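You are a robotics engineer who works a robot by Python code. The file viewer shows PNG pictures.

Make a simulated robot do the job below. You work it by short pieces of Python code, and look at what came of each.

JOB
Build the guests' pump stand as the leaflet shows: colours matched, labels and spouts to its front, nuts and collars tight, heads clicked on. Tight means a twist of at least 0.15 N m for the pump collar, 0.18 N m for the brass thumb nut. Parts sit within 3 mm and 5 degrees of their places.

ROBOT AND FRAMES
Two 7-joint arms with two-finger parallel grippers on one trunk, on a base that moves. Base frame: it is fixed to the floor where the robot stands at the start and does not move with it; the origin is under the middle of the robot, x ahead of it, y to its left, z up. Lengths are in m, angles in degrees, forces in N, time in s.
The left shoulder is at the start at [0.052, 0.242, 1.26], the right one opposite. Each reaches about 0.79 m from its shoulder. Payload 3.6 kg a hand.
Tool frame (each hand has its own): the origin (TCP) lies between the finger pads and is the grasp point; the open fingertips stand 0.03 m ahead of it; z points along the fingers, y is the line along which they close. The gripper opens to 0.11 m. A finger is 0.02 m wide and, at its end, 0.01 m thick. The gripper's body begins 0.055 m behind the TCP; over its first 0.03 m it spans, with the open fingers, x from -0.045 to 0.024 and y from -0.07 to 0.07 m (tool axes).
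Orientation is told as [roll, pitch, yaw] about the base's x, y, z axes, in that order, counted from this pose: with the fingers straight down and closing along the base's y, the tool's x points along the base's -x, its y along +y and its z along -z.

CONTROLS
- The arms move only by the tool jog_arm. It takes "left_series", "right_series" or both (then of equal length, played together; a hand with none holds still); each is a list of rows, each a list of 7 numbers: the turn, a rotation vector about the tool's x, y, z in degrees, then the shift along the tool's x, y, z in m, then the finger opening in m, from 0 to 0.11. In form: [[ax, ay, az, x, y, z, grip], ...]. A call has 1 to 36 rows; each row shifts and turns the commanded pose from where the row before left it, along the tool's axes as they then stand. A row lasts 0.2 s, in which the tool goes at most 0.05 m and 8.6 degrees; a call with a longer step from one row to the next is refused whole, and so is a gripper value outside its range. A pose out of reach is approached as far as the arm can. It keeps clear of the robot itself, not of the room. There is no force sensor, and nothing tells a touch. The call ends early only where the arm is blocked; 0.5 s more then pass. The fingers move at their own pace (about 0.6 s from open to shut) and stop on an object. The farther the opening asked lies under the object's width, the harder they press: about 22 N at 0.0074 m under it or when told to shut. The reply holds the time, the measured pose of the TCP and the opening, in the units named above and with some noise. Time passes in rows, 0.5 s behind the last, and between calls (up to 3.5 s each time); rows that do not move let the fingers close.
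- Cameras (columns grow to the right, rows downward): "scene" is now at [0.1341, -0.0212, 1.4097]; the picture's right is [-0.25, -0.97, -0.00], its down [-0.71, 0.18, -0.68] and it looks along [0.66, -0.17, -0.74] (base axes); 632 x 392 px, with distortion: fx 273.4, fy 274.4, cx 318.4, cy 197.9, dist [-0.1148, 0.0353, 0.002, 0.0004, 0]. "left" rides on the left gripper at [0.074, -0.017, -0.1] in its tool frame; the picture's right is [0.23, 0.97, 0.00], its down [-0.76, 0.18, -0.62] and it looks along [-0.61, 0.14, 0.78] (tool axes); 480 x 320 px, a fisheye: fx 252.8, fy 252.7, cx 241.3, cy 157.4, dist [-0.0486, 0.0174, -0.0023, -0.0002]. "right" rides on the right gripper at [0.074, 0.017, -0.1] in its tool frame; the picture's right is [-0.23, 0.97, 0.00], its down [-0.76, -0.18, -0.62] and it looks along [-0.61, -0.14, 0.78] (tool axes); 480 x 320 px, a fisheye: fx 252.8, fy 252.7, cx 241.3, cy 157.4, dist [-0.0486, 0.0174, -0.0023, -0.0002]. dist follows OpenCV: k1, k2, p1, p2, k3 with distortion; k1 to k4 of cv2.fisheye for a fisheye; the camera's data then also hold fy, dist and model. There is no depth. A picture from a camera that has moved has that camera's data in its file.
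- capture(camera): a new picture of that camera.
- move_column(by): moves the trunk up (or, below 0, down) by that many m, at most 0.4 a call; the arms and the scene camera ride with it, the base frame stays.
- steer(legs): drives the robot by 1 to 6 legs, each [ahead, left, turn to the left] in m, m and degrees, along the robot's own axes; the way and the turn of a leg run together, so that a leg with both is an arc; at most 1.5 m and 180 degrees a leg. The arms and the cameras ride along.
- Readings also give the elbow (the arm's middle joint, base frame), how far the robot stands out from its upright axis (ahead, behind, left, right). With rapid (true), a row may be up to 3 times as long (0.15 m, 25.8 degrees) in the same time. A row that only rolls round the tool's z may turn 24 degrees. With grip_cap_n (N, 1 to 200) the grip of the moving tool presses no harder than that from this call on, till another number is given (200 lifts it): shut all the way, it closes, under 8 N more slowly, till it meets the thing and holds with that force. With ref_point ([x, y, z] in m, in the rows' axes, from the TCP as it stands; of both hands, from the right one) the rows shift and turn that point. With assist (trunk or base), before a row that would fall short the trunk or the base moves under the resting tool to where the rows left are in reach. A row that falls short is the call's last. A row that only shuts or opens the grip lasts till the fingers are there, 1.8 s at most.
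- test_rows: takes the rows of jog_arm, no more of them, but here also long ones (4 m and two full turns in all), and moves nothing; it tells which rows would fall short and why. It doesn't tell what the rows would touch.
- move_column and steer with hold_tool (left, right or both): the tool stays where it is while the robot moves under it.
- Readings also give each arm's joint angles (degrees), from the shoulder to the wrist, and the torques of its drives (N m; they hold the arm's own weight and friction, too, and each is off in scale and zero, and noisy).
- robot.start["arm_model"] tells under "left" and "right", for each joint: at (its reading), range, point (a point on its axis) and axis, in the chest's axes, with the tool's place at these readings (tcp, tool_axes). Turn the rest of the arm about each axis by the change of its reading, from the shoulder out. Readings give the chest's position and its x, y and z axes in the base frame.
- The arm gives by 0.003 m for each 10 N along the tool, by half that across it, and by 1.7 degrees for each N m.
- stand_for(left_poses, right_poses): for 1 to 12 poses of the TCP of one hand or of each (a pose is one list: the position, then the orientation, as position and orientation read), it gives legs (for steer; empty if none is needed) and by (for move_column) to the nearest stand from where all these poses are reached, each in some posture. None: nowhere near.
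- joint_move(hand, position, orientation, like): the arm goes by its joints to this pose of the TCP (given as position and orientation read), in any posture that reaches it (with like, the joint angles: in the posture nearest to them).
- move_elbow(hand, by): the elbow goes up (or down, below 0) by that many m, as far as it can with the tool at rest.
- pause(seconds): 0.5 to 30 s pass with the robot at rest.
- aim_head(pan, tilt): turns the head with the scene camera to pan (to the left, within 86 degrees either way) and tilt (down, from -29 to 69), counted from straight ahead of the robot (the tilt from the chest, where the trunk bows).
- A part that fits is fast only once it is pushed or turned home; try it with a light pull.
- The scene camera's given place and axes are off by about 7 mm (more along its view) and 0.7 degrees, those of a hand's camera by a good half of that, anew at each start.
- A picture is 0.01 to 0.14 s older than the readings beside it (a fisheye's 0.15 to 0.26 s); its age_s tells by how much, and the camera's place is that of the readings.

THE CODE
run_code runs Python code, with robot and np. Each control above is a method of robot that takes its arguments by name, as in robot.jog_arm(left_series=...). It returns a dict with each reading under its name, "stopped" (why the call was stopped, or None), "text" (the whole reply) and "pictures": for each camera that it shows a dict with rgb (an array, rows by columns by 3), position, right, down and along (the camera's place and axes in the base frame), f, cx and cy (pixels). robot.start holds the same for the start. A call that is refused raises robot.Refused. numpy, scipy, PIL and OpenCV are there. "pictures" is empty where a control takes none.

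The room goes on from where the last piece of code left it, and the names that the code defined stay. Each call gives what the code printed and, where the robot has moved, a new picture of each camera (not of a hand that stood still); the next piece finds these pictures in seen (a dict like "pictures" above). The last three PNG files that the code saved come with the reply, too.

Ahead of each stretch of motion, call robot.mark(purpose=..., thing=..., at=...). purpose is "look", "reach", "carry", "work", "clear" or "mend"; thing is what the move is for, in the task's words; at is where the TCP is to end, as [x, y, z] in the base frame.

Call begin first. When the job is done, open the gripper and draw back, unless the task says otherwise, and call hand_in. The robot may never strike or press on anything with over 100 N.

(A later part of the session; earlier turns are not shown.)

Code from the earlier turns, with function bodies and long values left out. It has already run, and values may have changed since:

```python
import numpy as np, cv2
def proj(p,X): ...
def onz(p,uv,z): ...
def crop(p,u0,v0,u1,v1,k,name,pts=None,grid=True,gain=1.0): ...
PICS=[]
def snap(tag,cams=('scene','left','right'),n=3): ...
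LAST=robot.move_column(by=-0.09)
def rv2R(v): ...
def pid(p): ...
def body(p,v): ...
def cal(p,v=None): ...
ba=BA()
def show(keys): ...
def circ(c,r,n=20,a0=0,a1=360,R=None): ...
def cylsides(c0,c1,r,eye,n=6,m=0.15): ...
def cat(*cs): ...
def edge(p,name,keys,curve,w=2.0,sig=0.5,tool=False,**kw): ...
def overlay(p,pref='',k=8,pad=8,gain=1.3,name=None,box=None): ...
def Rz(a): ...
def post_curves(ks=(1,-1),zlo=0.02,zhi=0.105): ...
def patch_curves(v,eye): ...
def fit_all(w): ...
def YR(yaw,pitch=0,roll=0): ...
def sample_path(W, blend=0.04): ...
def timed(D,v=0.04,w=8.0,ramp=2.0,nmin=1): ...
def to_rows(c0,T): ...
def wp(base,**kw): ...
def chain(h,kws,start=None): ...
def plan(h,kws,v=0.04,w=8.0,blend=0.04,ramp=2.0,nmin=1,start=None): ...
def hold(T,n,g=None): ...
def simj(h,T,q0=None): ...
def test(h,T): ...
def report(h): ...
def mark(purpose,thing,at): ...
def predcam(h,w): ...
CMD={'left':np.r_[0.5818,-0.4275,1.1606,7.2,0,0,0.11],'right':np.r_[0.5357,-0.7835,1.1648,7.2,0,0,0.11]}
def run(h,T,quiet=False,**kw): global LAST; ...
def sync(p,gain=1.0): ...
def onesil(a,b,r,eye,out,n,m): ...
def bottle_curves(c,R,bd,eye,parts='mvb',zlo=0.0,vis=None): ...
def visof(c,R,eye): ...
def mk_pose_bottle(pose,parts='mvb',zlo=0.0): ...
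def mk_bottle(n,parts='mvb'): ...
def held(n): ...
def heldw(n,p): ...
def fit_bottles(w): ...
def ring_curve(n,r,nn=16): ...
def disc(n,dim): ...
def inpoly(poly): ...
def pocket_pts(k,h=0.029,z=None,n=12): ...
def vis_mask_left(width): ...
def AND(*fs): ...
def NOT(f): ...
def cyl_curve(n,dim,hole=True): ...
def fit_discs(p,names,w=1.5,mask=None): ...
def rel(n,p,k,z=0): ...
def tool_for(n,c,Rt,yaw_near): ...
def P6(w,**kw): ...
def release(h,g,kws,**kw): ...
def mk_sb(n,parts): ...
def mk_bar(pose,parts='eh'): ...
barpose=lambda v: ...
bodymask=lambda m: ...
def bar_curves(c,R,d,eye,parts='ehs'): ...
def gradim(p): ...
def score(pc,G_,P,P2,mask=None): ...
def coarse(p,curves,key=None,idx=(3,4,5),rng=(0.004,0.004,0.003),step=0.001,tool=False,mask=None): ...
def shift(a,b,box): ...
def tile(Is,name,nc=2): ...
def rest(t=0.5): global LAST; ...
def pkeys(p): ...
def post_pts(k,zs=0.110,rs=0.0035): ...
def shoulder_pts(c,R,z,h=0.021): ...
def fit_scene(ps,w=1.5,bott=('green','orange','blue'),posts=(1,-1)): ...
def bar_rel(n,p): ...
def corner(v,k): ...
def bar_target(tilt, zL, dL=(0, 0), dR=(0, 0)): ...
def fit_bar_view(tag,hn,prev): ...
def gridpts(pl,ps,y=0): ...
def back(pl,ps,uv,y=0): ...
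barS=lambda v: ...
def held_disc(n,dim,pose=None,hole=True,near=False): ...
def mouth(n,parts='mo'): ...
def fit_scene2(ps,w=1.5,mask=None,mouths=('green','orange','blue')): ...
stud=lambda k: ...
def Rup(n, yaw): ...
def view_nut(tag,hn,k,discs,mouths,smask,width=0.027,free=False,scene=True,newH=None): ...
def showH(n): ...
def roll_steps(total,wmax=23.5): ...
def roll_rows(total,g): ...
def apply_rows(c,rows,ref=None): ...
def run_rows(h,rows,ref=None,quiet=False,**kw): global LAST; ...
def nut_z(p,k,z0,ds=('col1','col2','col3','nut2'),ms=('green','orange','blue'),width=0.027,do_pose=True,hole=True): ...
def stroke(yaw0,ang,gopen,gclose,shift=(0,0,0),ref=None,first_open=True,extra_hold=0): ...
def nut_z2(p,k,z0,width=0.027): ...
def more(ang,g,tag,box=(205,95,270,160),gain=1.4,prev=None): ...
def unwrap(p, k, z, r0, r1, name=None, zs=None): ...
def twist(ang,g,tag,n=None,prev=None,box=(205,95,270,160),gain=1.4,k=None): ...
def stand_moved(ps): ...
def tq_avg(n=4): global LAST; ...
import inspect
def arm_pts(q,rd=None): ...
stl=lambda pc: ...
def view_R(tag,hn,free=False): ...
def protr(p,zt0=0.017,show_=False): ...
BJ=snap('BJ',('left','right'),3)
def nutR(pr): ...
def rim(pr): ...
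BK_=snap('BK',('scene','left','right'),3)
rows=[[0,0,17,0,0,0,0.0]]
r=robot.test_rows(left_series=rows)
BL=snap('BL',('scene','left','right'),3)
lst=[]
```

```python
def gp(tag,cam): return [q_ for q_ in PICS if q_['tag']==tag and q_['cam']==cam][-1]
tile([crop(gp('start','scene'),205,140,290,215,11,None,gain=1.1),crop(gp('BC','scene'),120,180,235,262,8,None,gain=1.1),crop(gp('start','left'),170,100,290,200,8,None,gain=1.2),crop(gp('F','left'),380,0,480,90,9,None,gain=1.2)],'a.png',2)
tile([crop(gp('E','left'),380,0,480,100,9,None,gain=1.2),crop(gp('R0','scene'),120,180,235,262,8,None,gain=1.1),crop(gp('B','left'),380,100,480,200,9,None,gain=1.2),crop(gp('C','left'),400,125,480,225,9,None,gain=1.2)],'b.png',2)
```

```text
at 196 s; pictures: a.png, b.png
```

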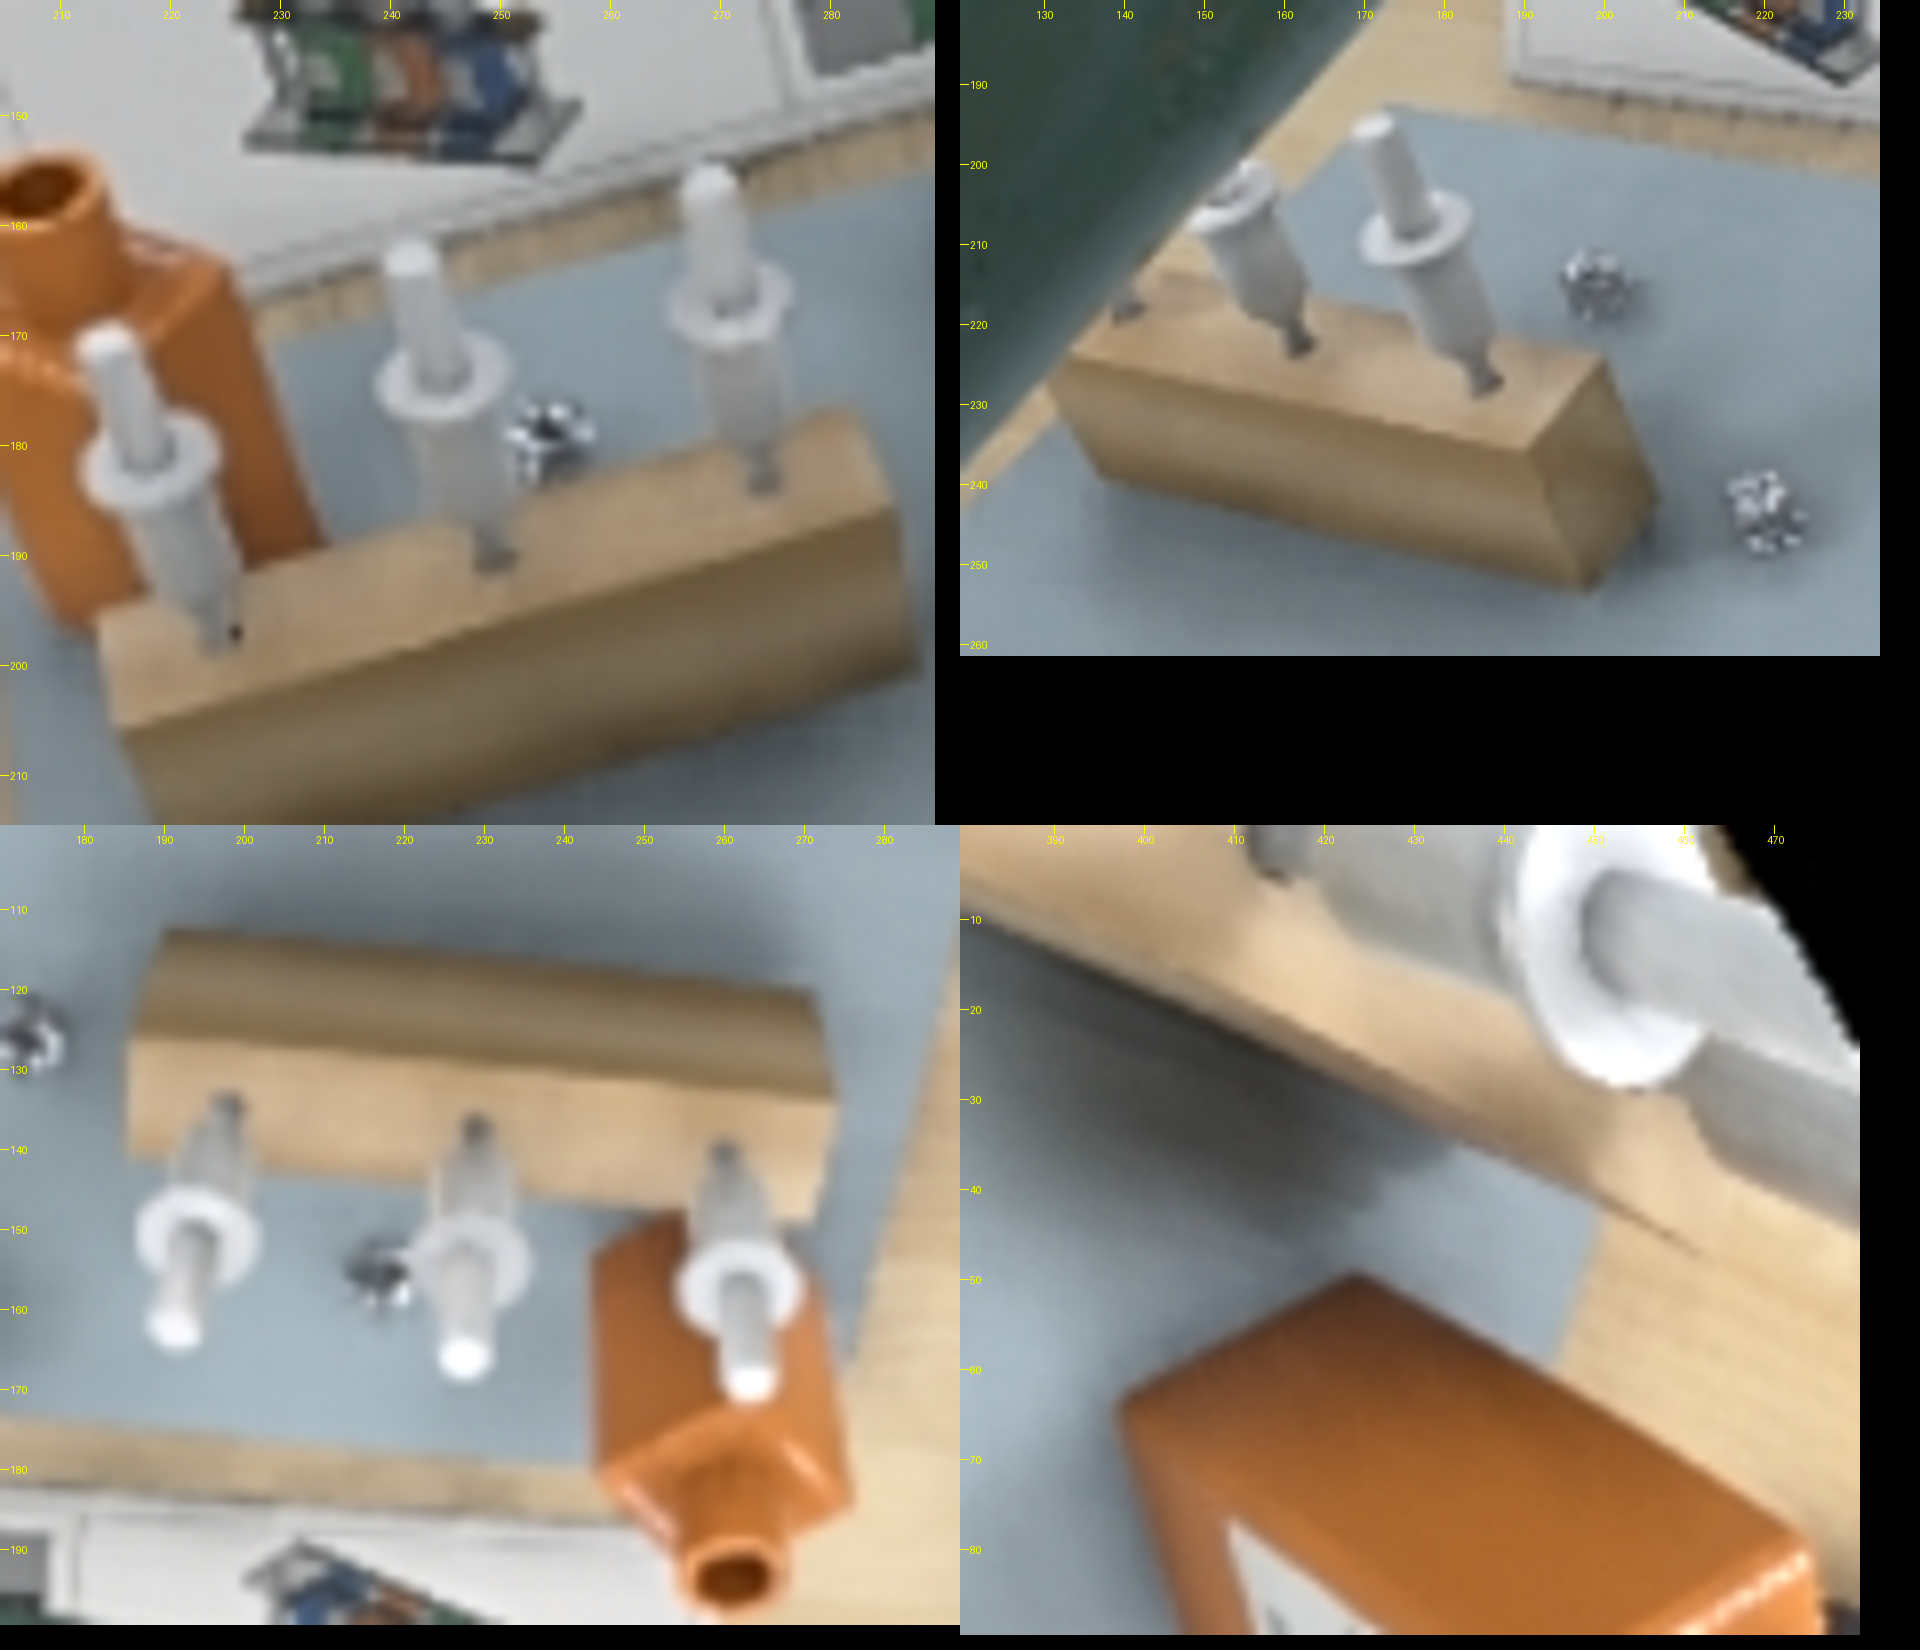

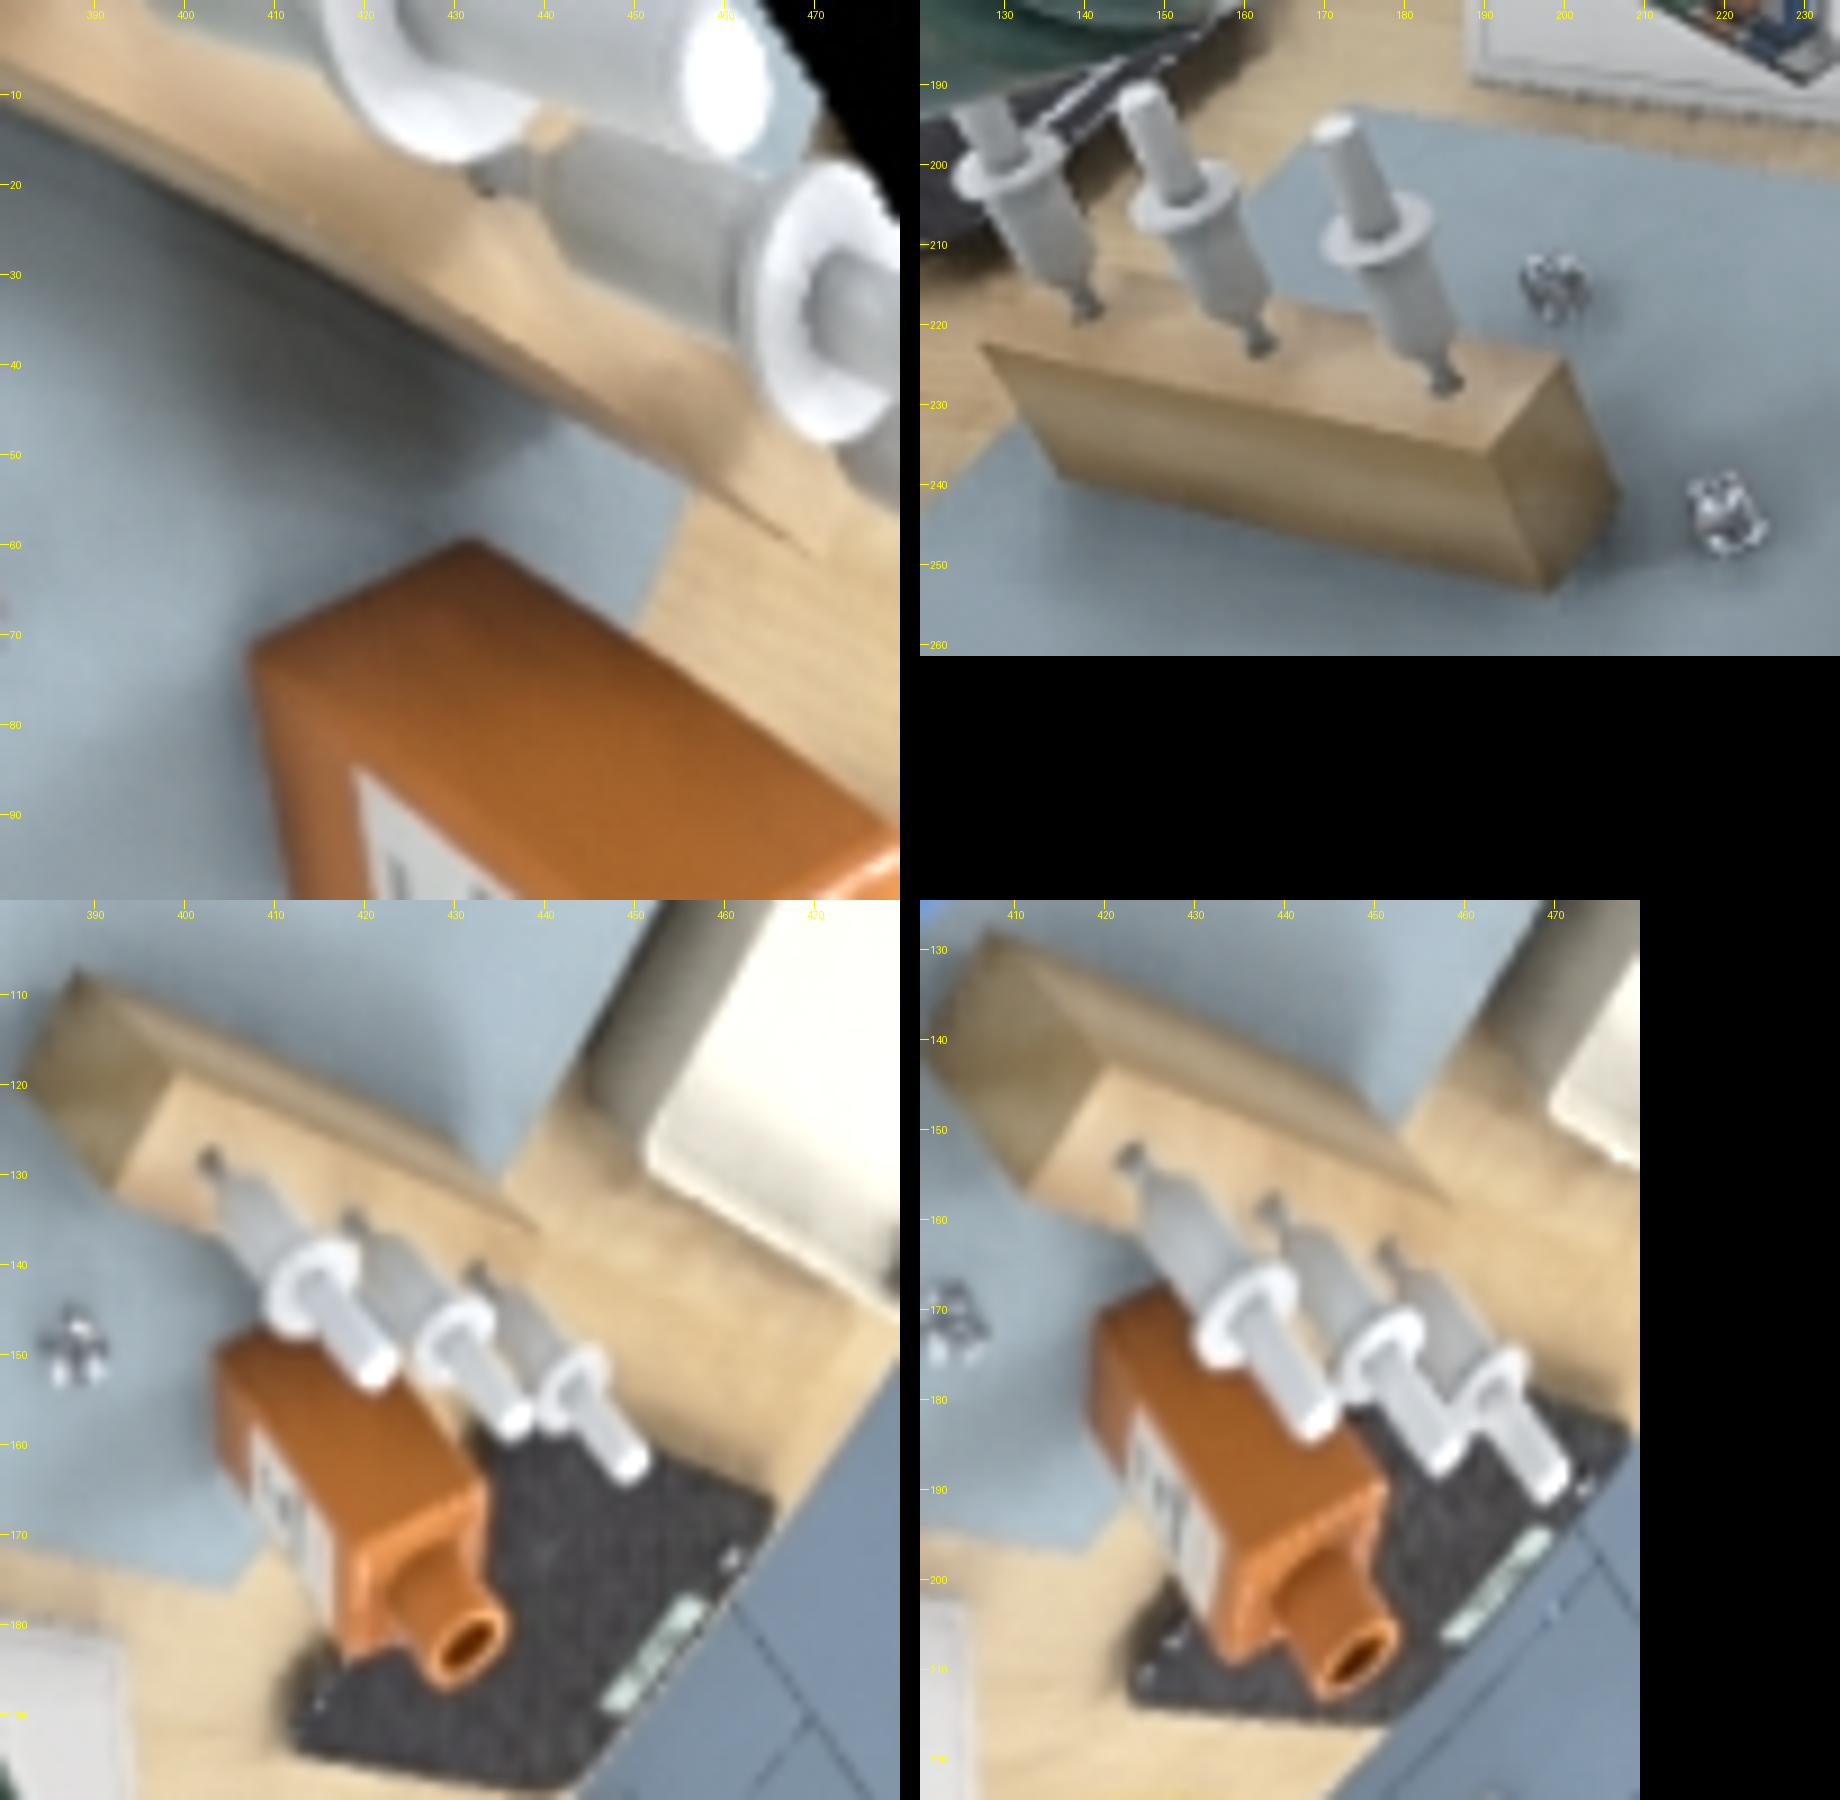

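```python
s0,l0,sr=gp('start','scene'),gp('start','left'),gp('R0','scene')
def zon(p,uv,xy):
    zs=np.arange(0.88,1.1,0.0002); P_=np.c_[np.tile(xy,(len(zs),1)),zs]; d=np.linalg.norm(proj(cal(p),P_)-uv,axis=1); i=d.argmin(); return round(zs[i],4),round(d[i],2)
xy=ba.v['p3'][:2]
for nm_,a,b,c_ in [('top',(269,156),(191.2,162.5),(171,195.3)),('flange',(270.8,166.8),(194,151),(176.3,208)),('bodyend',(272.3,178),(196.3,140.5),(182.7,221.5)),('hole',(274,183.3),(198,134.5),(185.2,227.3))]:
    print(nm_,zon(s0,a,xy),zon(l0,b,xy),zon(sr,c_,xy))
for uv in[(190.3,235.5),(199.8,224.3),(126.7,222.5)]: print([onz(cal(sr),uv,z).round(4) for z in(0.944,0.949,0.954)])
for uv in[(198,253.7),(207,241),(136.7,239)]: print(onz(cal(sr),uv,0.8938).round(4))
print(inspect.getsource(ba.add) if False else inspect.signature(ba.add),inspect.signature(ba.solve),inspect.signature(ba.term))
```

```text
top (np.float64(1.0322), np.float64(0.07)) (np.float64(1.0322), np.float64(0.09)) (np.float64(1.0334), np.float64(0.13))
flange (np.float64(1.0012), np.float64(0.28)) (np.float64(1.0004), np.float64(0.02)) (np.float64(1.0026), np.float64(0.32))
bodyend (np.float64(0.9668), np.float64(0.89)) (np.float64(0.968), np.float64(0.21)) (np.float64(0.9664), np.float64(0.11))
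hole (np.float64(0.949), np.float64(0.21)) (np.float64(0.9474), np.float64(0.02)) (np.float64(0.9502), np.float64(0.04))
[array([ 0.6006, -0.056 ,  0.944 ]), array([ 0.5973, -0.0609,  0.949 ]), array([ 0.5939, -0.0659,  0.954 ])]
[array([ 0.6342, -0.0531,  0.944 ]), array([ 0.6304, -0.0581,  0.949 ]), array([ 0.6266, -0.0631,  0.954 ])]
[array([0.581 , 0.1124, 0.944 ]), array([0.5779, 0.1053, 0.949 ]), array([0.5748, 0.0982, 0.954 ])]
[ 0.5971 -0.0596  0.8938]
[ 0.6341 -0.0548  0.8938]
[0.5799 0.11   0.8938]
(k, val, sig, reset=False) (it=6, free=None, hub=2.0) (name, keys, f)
at 196 s; pictures: none, as the robot has not moved
```

```python
ba.add('udim',[0.0052,0.031,0.0125,0.002,0.0083,0.030,0.0025],np.array([0.001,0.003,0.002,0.0005,0.001,0.003,0.0005]),reset=True)
for i in(1,2,3): ba.add('U%d'%i,np.r_[0,0,0,ba.v['p%d'%i]],np.r_[np.radians([1.5,1.5,0.01]),0.003,0.003,0.002],reset=True)
def wpose(n): return lambda v:(v[n][3:],rv2R(v[n][:3]))
def pump_curve(pose,parts='tsfb',nf=24):
    def f(v,eye):
        c,R=pose(v); a=R[:,2]; rs,Ls,rf,tf,rb,Lb,rt=v['udim']; o=[]
        e=R.T@(eye-c); az=np.degrees(np.arctan2(e[1],e[0]))
        if 't' in parts: o.append(circ(c,rs,12,R=R))
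        if 's' in parts: o.append(cylsides(c-a*0.002,c-a*Ls*0.72,rs,eye,n=5))
        if 'f' in parts:
            o.append(circ(c-a*Ls,rf,7,az+90,az+145,R=R)); o.append(circ(c-a*Ls,rf,7,az-145,az-90,R=R))
            o.append(circ(c-a*(Ls+tf),rf,12,az-80,az+80,R=R))
        if 'b' in parts: o.append(cylsides(c-a*(Ls+0.014),c-a*(Ls+tf+Lb),rb,eye,n=4))
        if 'u' in parts: o.append(cylsides(c-a*(Ls+0.045),c-a*(Ls+0.095),rt,eye,n=8))
        return cat(*o)
    return f
use=[(s0,(1,2,3)),(l0,(1,2,3)),(sr,(2,3)),(gp('BL','scene'),(1,2,3)),(gp('BJ','scene'),(1,2,3)),(gp('B','left'),(3,)),(gp('C','left'),(3,)),(gp('E','left'),(2,3)),(gp('F','left'),(3,))]
for q_,_ in use: pkeys(q_)
fr=['U1','U2','U3','udim']+['n/'+pid(q_) for q_ in(sr,gp('BL','scene'),gp('BJ','scene'))]
fm=lambda uv:((uv[:,0]-240)**2+(uv[:,1]-158)**2<255**2)&(uv[:,0]<478)&(uv[:,1]>1)
for w in(1.8,1.3,1.0):
    for q_,ns_ in use:
        for i in ns_: edge(q_,'U%d'%i,['U%d'%i,'udim'],pump_curve(wpose('U%d'%i)),w*(1.5 if q_['tag'] in 'EF' else 1),mask=fm if q_['cam']=='left' else None,chroma=True)
    ba.solve(3,free=fr)
show(fr)
tile([overlay(s0,'U',10,gain=1.1),overlay(l0,'U',10,gain=1.1),overlay(gp('BL','scene'),'U',10,gain=1.1),overlay(gp('E','left'),'U',8,box=(380,0,480,80),gain=1.1)],'a.png',2)
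```

```text
Traceback (most recent call last):
  File "code114", line 17, in <module>
    use=[(s0,(1,2,3)),(l0,(1,2,3)),(sr,(2,3)),(gp('BL','scene'),(1,2,3)),(gp('BJ','scene'),(1,2,3)),(gp('B','left'),(3,)),(gp('C','left'),(3,)),(gp('E','left'),(2,3)),(gp('F','left'),(3,))]
                                                                          ~~^^^^^^^^^^^^^^
  File "code112", line 1, in gp
    def gp(tag,cam): return [q_ for q_ in PICS if q_['tag']==tag and q_['cam']==cam][-1]
                            ~~~~~~~~~~~~~~~~~~~~~~~~~~~~~~~~~~~~~~~~~~~~~~~~~~~~~~~~^^^^
IndexError: list index out of range
at 196 s; pictures: none, as the robot has not moved
```

```python
use=[(s0,(1,2,3)),(l0,(1,2,3)),(sr,(2,3)),(gp('BL','scene'),(1,2,3)),(gp('B','left'),(3,)),(gp('C','left'),(3,)),(gp('E','left'),(2,3)),(gp('F','left'),(3,))]
for q_,_ in use: pkeys(q_)
fr=['U1','U2','U3','udim']+['n/'+pid(q_) for q_ in(sr,gp('BL','scene'))]
fm=lambda uv:((uv[:,0]-240)**2+(uv[:,1]-158)**2<255**2)&(uv[:,0]<478)&(uv[:,1]>1)
for w in(1.8,1.3,1.0):
    for q_,ns_ in use:
        for i in ns_: edge(q_,'U%d'%i,['U%d'%i,'udim'],pump_curve(wpose('U%d'%i)),w*(1.5 if q_['tag'] in 'EF' else 1),mask=fm if q_['cam']=='left' else None,chroma=True)
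    ba.solve(3,free=fr)
show(fr)
tile([overlay(s0,'U',10,gain=1.1),overlay(l0,'U',10,gain=1.1),overlay(gp('BL','scene'),'U',10,gain=1.1),overlay(gp('E','left'),'U',8,box=(380,0,480,80),gain=1.1)],'a.png',2)
```

```text
U1 [-0.0077  0.0097 -0.      0.599   0.0847  1.0318] [7.4 9.4 0.2 0.4 0.3 0.4]
U2 [-0.0239  0.0164 -0.      0.6052  0.0251  1.0321] [9.8 7.5 0.2 0.3 0.3 0.3]
U3 [-0.0212  0.0046 -0.      0.6114 -0.0347  1.0325] [8.5 5.5 0.2 0.2 0.3 0.2]
udim [0.0058 0.0294 0.0134 0.0016 0.0098 0.03   0.0025] [0.1 0.3 0.1 0.3 0.1 3.  0.5]
n/R0:scene [0.0061 0.0161 0.0045] [-0.1112 -0.0756 -0.038 ] +- [0.07 0.08 0.07] [0.6 0.6 0.6]
n/BL:scene [-0.0256 -0.0295  0.0511] [0.0476 0.0984 0.0573] +- [0.06 0.08 0.07] [0.6 0.6 0.6]
at 196 s; pictures: a.png
```

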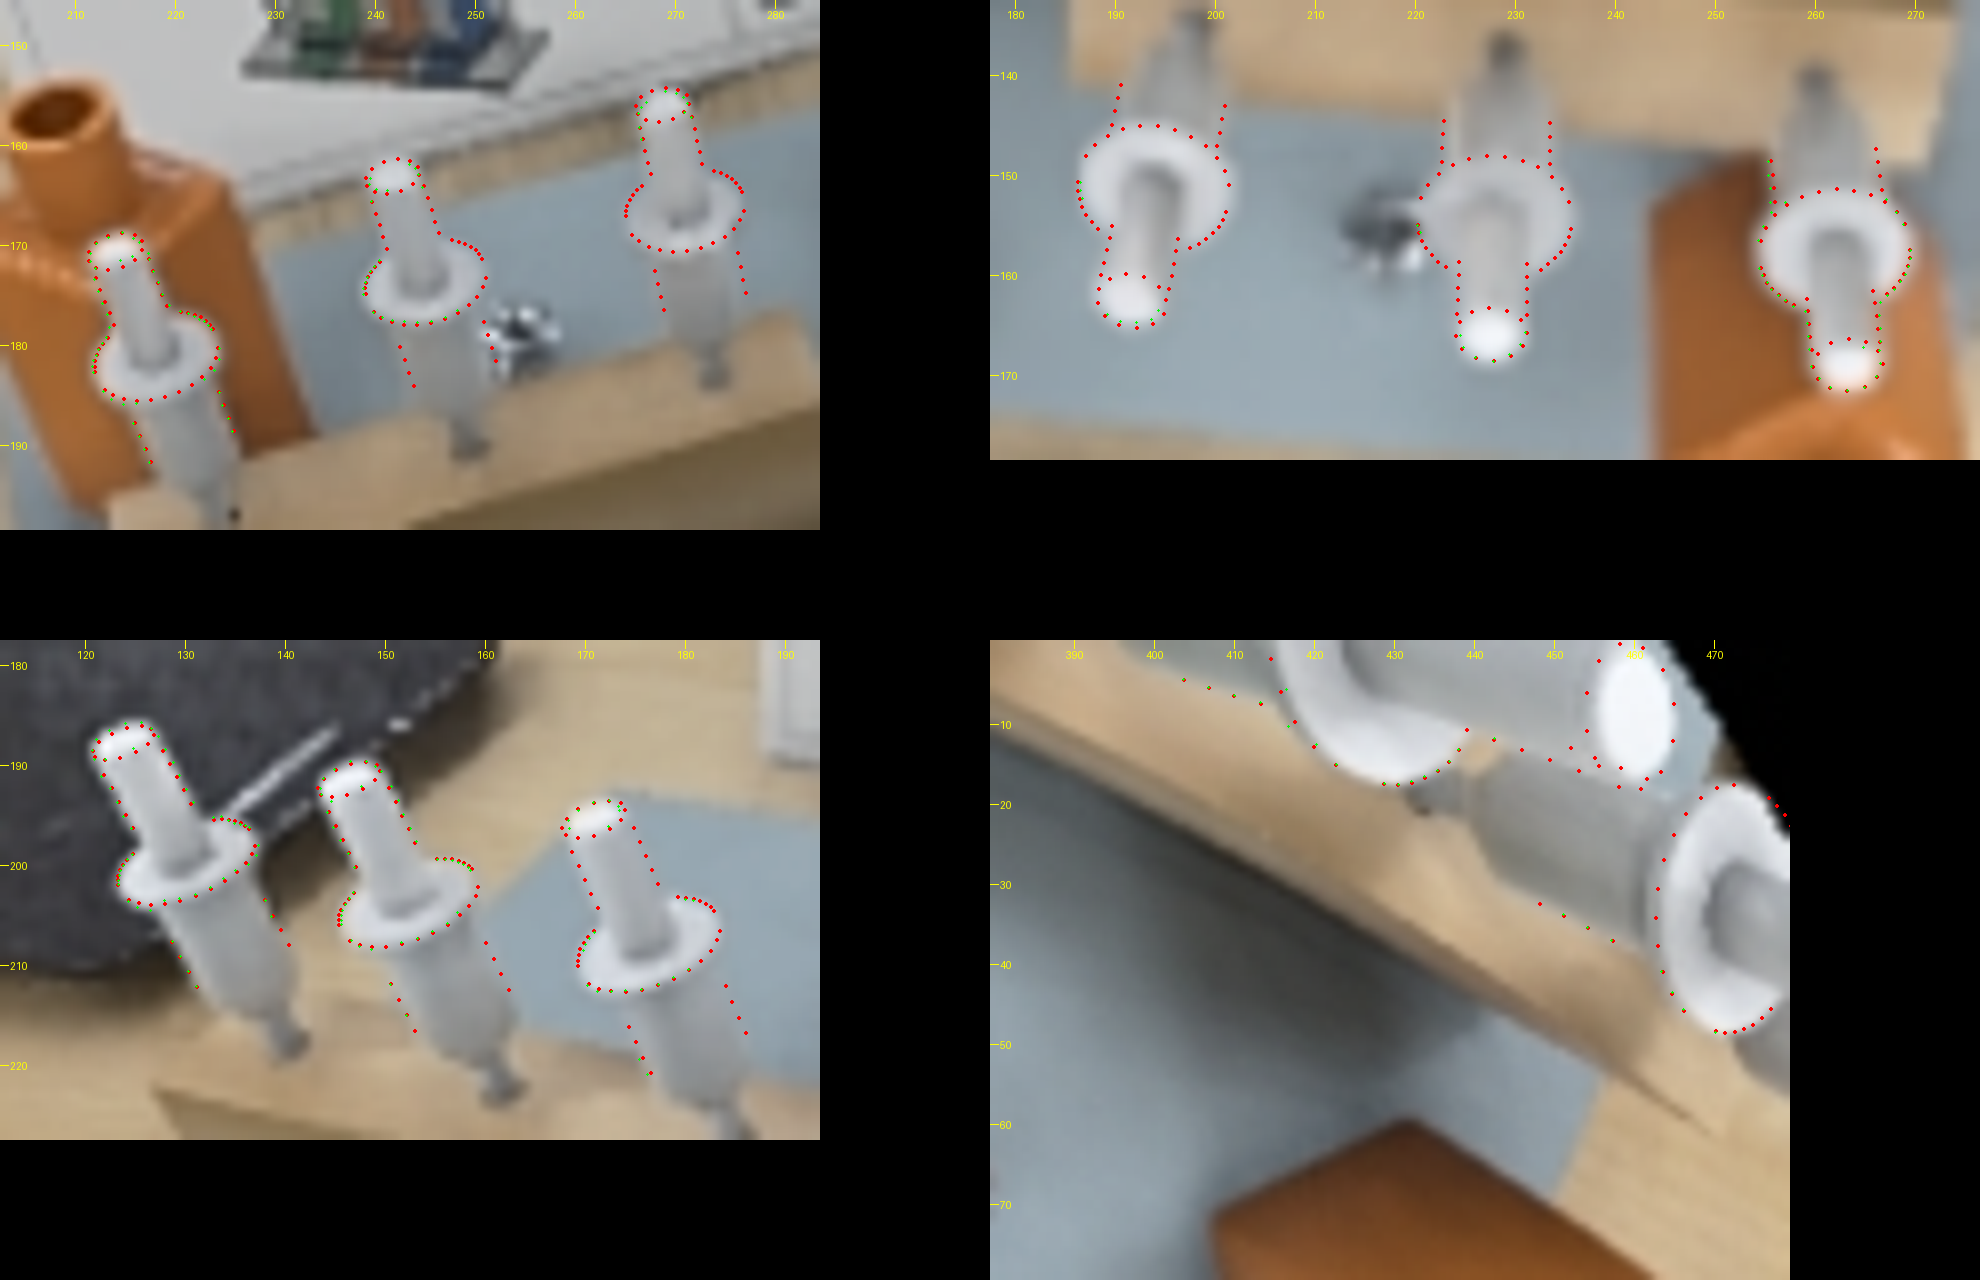

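```python
u3=ba.v['U3'][3:]
st=wp(CMD['left'],g=0.040)
kws=[dict(z=1.090),dict(p=[u3[0],u3[1],1.095],yaw=-174,g=0.036),dict(z=1.075)]
T=np.vstack([st,plan('left',kws,start=st,v=0.045,w=8.0,blend=0.03)])
print(len(T),test('left',T)); qs,_=simj('left',T); print(qs[-1], arm_pts(qs[-1])[[3,5]].round(3)); print(T[:5].round(3))
T3=np.vstack([T[[1,3,10,-1]],wp(T[-1],z=1.0365),wp(T[-1],z=1.19),wp(T[-1],p=[0.5628,-0.5331,1.19]),wp(T[-1],p=[0.5628,-0.5331,1.066])])
print(robot.test_rows(left_series=to_rows(CMD['left'],T3))['text'] if 0 else test('left',T3) if 0 else robot.test_rows(left_series=to_rows(CMD['left'],T3)))
print([arm_pts(q_)[3].round(3).tolist() for q_ in qs[::3]])
```

```text
21 every row is in reach
[ 108.4392   64.3164  -85.0592   95.8119  141.6845 -128.876  -102.5528] [[ 0.345  0.058  1.199]
 [ 0.611 -0.035  1.265]]
[[   0.569   -0.593    1.04  -307.       0.       0.       0.04 ]
 [   0.569   -0.593    1.051 -307.       0.       0.       0.04 ]
 [   0.57    -0.586    1.083 -305.485    0.       0.       0.04 ]
 [   0.572   -0.553    1.09  -297.627    0.       0.       0.04 ]
 [   0.575   -0.52     1.091 -289.763    0.       0.       0.039]]
{'stopped': None, 'text': 'every row is in reach', 'every row is in reach': '', 'pictures': {}}
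[[0.516, -0.325, 1.133], [0.529, -0.284, 1.182], [0.529, -0.182, 1.197], [0.499, -0.09, 1.208], [0.448, -0.017, 1.213], [0.394, 0.03, 1.212], [0.353, 0.053, 1.209]]
at 196 s; pictures: scene
```

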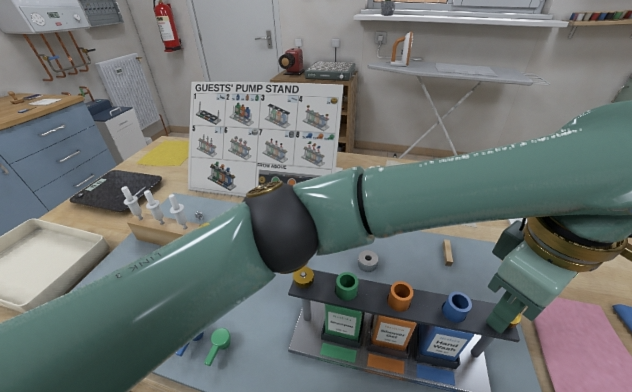

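```python
mark('clear','second brass thumb nut',T[2,:3])
run('left',T[:1],quiet=True) if False else None
mark('reach','first pump',[u3[0],u3[1],1.0365])
run('left',T); rest()
CA=snap('CA',('scene','left','right'),3)
p=CA['left']; pkeys(p); pkeys(CA['scene'])
tile([crop(p,60,0,400,200,5,None,gain=1.2,pts=proj(cal(p),cat(*[pump_curve(wpose('U%d'%i))(ba.v,cal(p)['position']) for i in(1,2,3)])[0])),crop(CA['scene'],470,295,540,345,12,None,gain=1.5),crop(CA['right'],385,55,445,110,12,None,gain=1.4)],'a.png',1)
```

```text
t201.0 left cmd [ 0.6114 -0.0347  1.075 ] [-174.    0.    0.] err mm [ 1.7  1.5 -3.3] deg [-0.2  0.4 -0.4] w 0.0367 stop None
    q [107.7, 64.1, -84.5, 95.1, 141.8, -129.2, -103.2] tq [11.61, -4.19, 5.3, -0.22, -0.05, 0.09, 0.21] chest z 1.1739 elb [0.343, 0.0557, 1.1966]
t201.5 left cmd [ 0.6114 -0.0347  1.075 ] [-174.    0.    0.] err mm [ 1.7  1.4 -3.2] deg [-0.2  0.3 -0.4] w 0.0367 stop None
    q [107.7, 64.1, -84.4, 95.1, 141.7, -129.2, -103.2] tq [12.34, -4.32, 5.15, -0.51, 0.06, 0.02, 0.25] chest z 1.1739 elb [0.343, 0.0557, 1.1966]
at 202 s; pictures: scene, left, a.png
```

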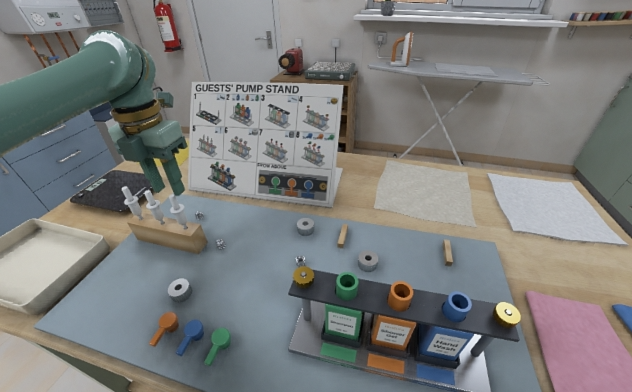

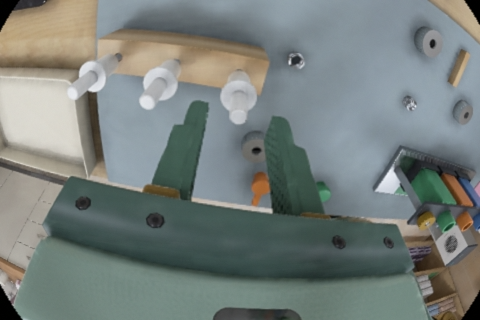

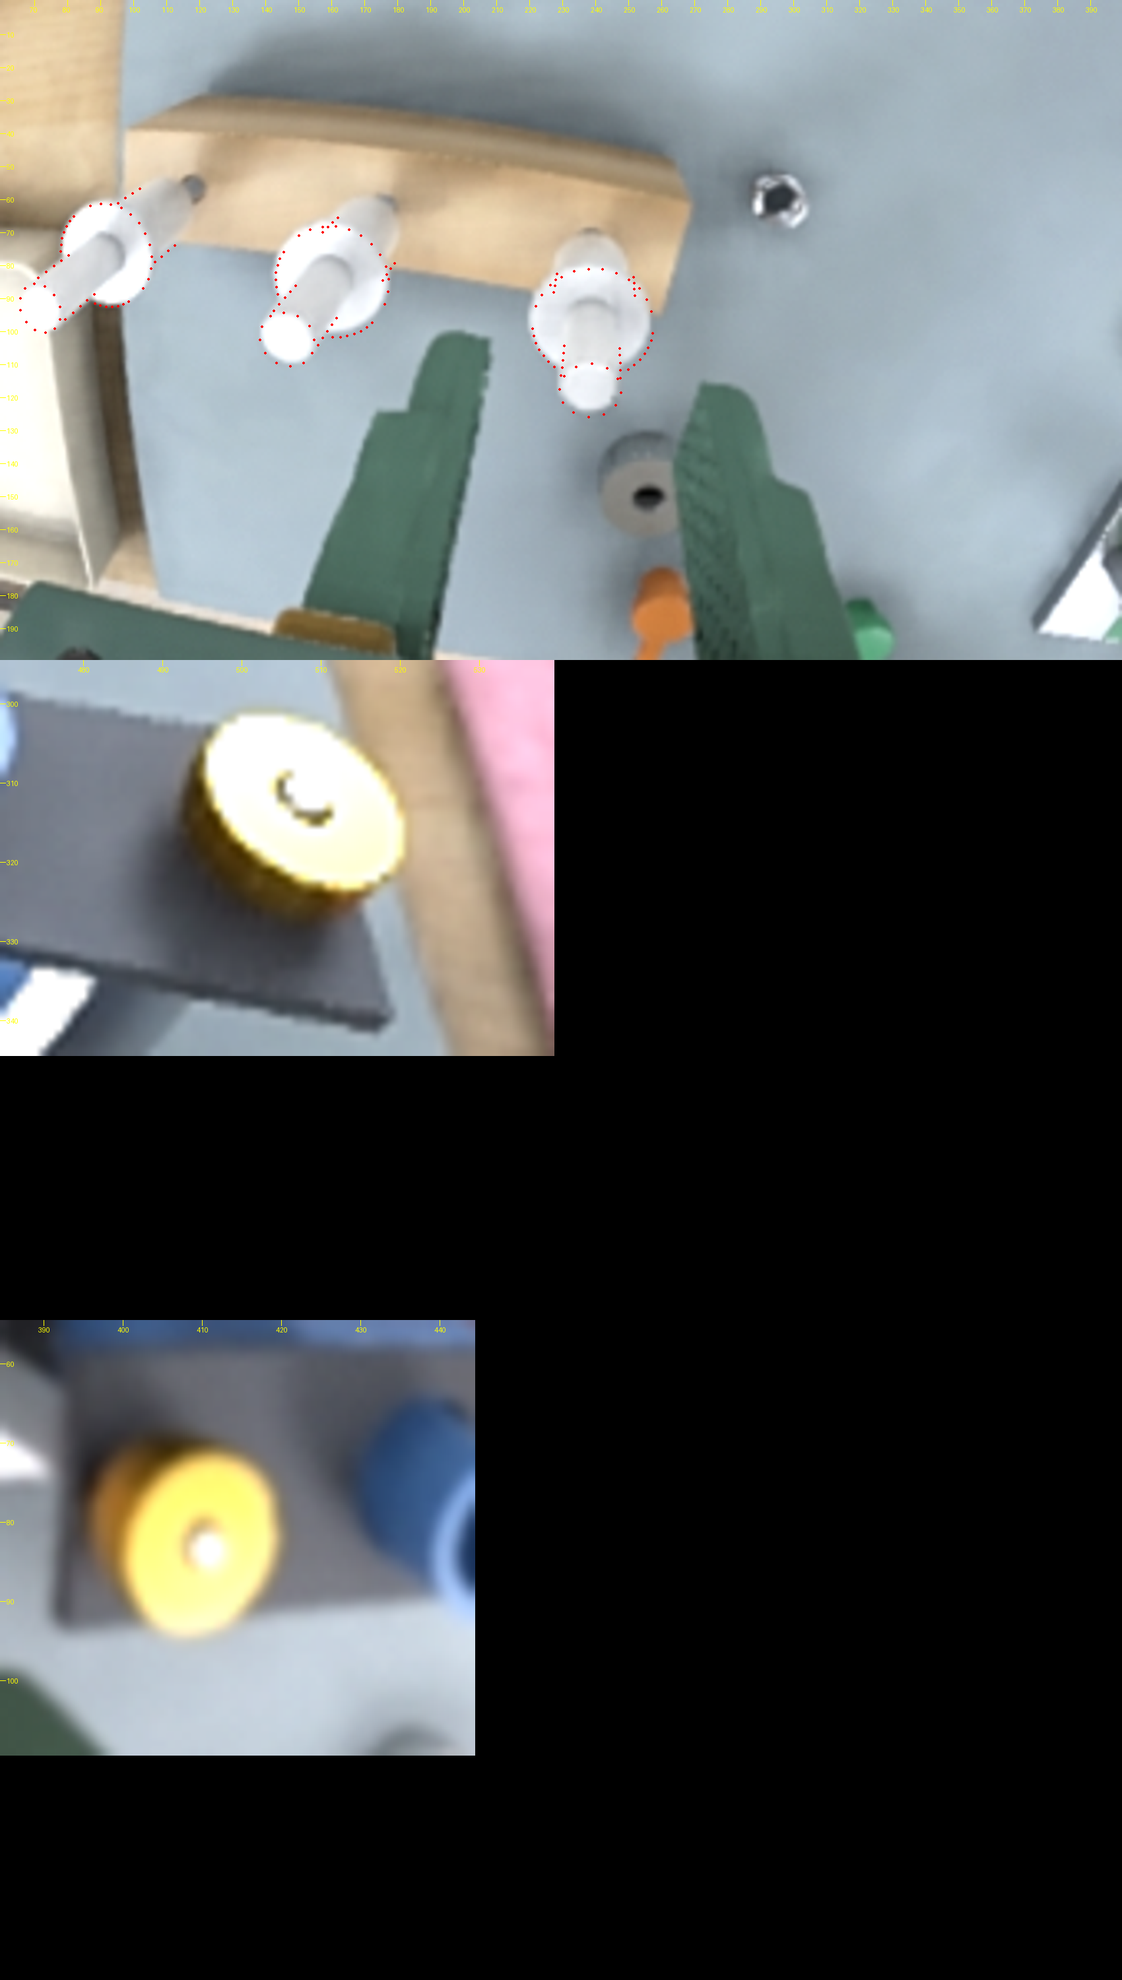

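```python
ps=CA['scene']; vm36=vis_mask_left(0.036)
coarse(p,[pump_curve(wpose('U%d'%i),'tsf') for i in(1,2,3)]+[cyl_curve('col2','cdim'),cyl_curve('col3','cdim')],rng=(0.002,0.002,0.002))
def pump_curve(pose,parts='tsfb',b0=0.020):
    def f(v,eye):
        c,R=pose(v); a=R[:,2]; rs,Ls,rf,tf,rb,Lb,rt=v['udim']; o=[]
        e=R.T@(eye-c); az=np.degrees(np.arctan2(e[1],e[0]))
        if 't' in parts: o.append(circ(c,rs,12,R=R))
        if 's' in parts: o.append(cylsides(c-a*0.002,c-a*Ls*0.72,rs,eye,n=5))
        if 'f' in parts:
            o.append(circ(c-a*Ls,rf,7,az+90,az+140,R=R)); o.append(circ(c-a*Ls,rf,7,az-140,az-90,R=R))
            o.append(circ(c-a*(Ls+tf),rf,12,az-80,az+80,R=R))
        if 'b' in parts: o.append(cylsides(c-a*(Ls+b0),c-a*(Ls+tf+Lb),rb,eye,n=4))
        if 'u' in parts: o.append(cylsides(c-a*(Ls+0.05),c-a*(Ls+0.1),rt,eye,n=8))
        return cat(*o)
    return f
fr=['U1','U2','U3','udim','n/'+pid(p),'n/'+pid(ps)]
for w in(1.6,1.2):
    for i in(1,2,3): edge(p,'U%d'%i,['U%d'%i,'udim'],pump_curve(wpose('U%d'%i)),w,mask=vm36,minc=5)
    fit_discs(p,['col1','col2','col3'],w,mask=vm36); fit_scene2(ps,w,mask=None)
    ba.solve(3,free=fr)
show(fr)
r0=gp('R0','scene')['rgb']
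for nm_,bx in(('base right',(400,350,490,390)),('base left',(285,335,365,372)),('heads',(140,300,240,370)),('necks',(380,275,480,322))): print(nm_,shift(r0,ps['rgb'],bx))
t,R=body(p,ba.v); print('tcp',t,'stem top in tool',(R.T@(ba.v['U3'][3:]-t)*1000).round(1))
tile([overlay(p,'U',8,box=(60,40,290,135),gain=1.1),crop(ps,185,78,345,208,7,None,gain=1.3)],'a.png',1)
```

```text
coarse n/CA:left [ 0. -1.  2.]
U1 [-0.0017  0.0036 -0.      0.5986  0.0844  1.0321] [4.6 4.8 0.2 0.2 0.2 0.2]
U2 [-0.0104  0.0029 -0.      0.6048  0.0248  1.0323] [3.9 4.7 0.2 0.2 0.1 0.2]
U3 [-0.0089  0.0055 -0.      0.6114 -0.0348  1.0325] [3.3 4.  0.2 0.1 0.2 0.2]
udim [0.0057 0.0297 0.0133 0.0013 0.0098 0.0297 0.0025] [0.  0.2 0.1 0.3 0.1 3.  0.5]
n/CA:left [ 0.065   0.108  -0.0144] [ 0.0244 -0.781   1.5128] +- [0.05 0.07 0.04] [0.2 0.2 0.2]
n/CA:scene [-0.0111  0.0117  0.0179] [ 0.5392 -0.3885  0.3847] +- [0.05 0.06 0.05] [0.4 0.4 0.3]
base right [-0.19  0.06]
base left [-0.07 -0.37]
heads [-0.38  0.25]
necks [-0.45  0.09]
tcp [ 0.6134 -0.0339  1.0734] stem top in tool [-1.8  0.7 40.9]
at 202 s; pictures: a.png
```

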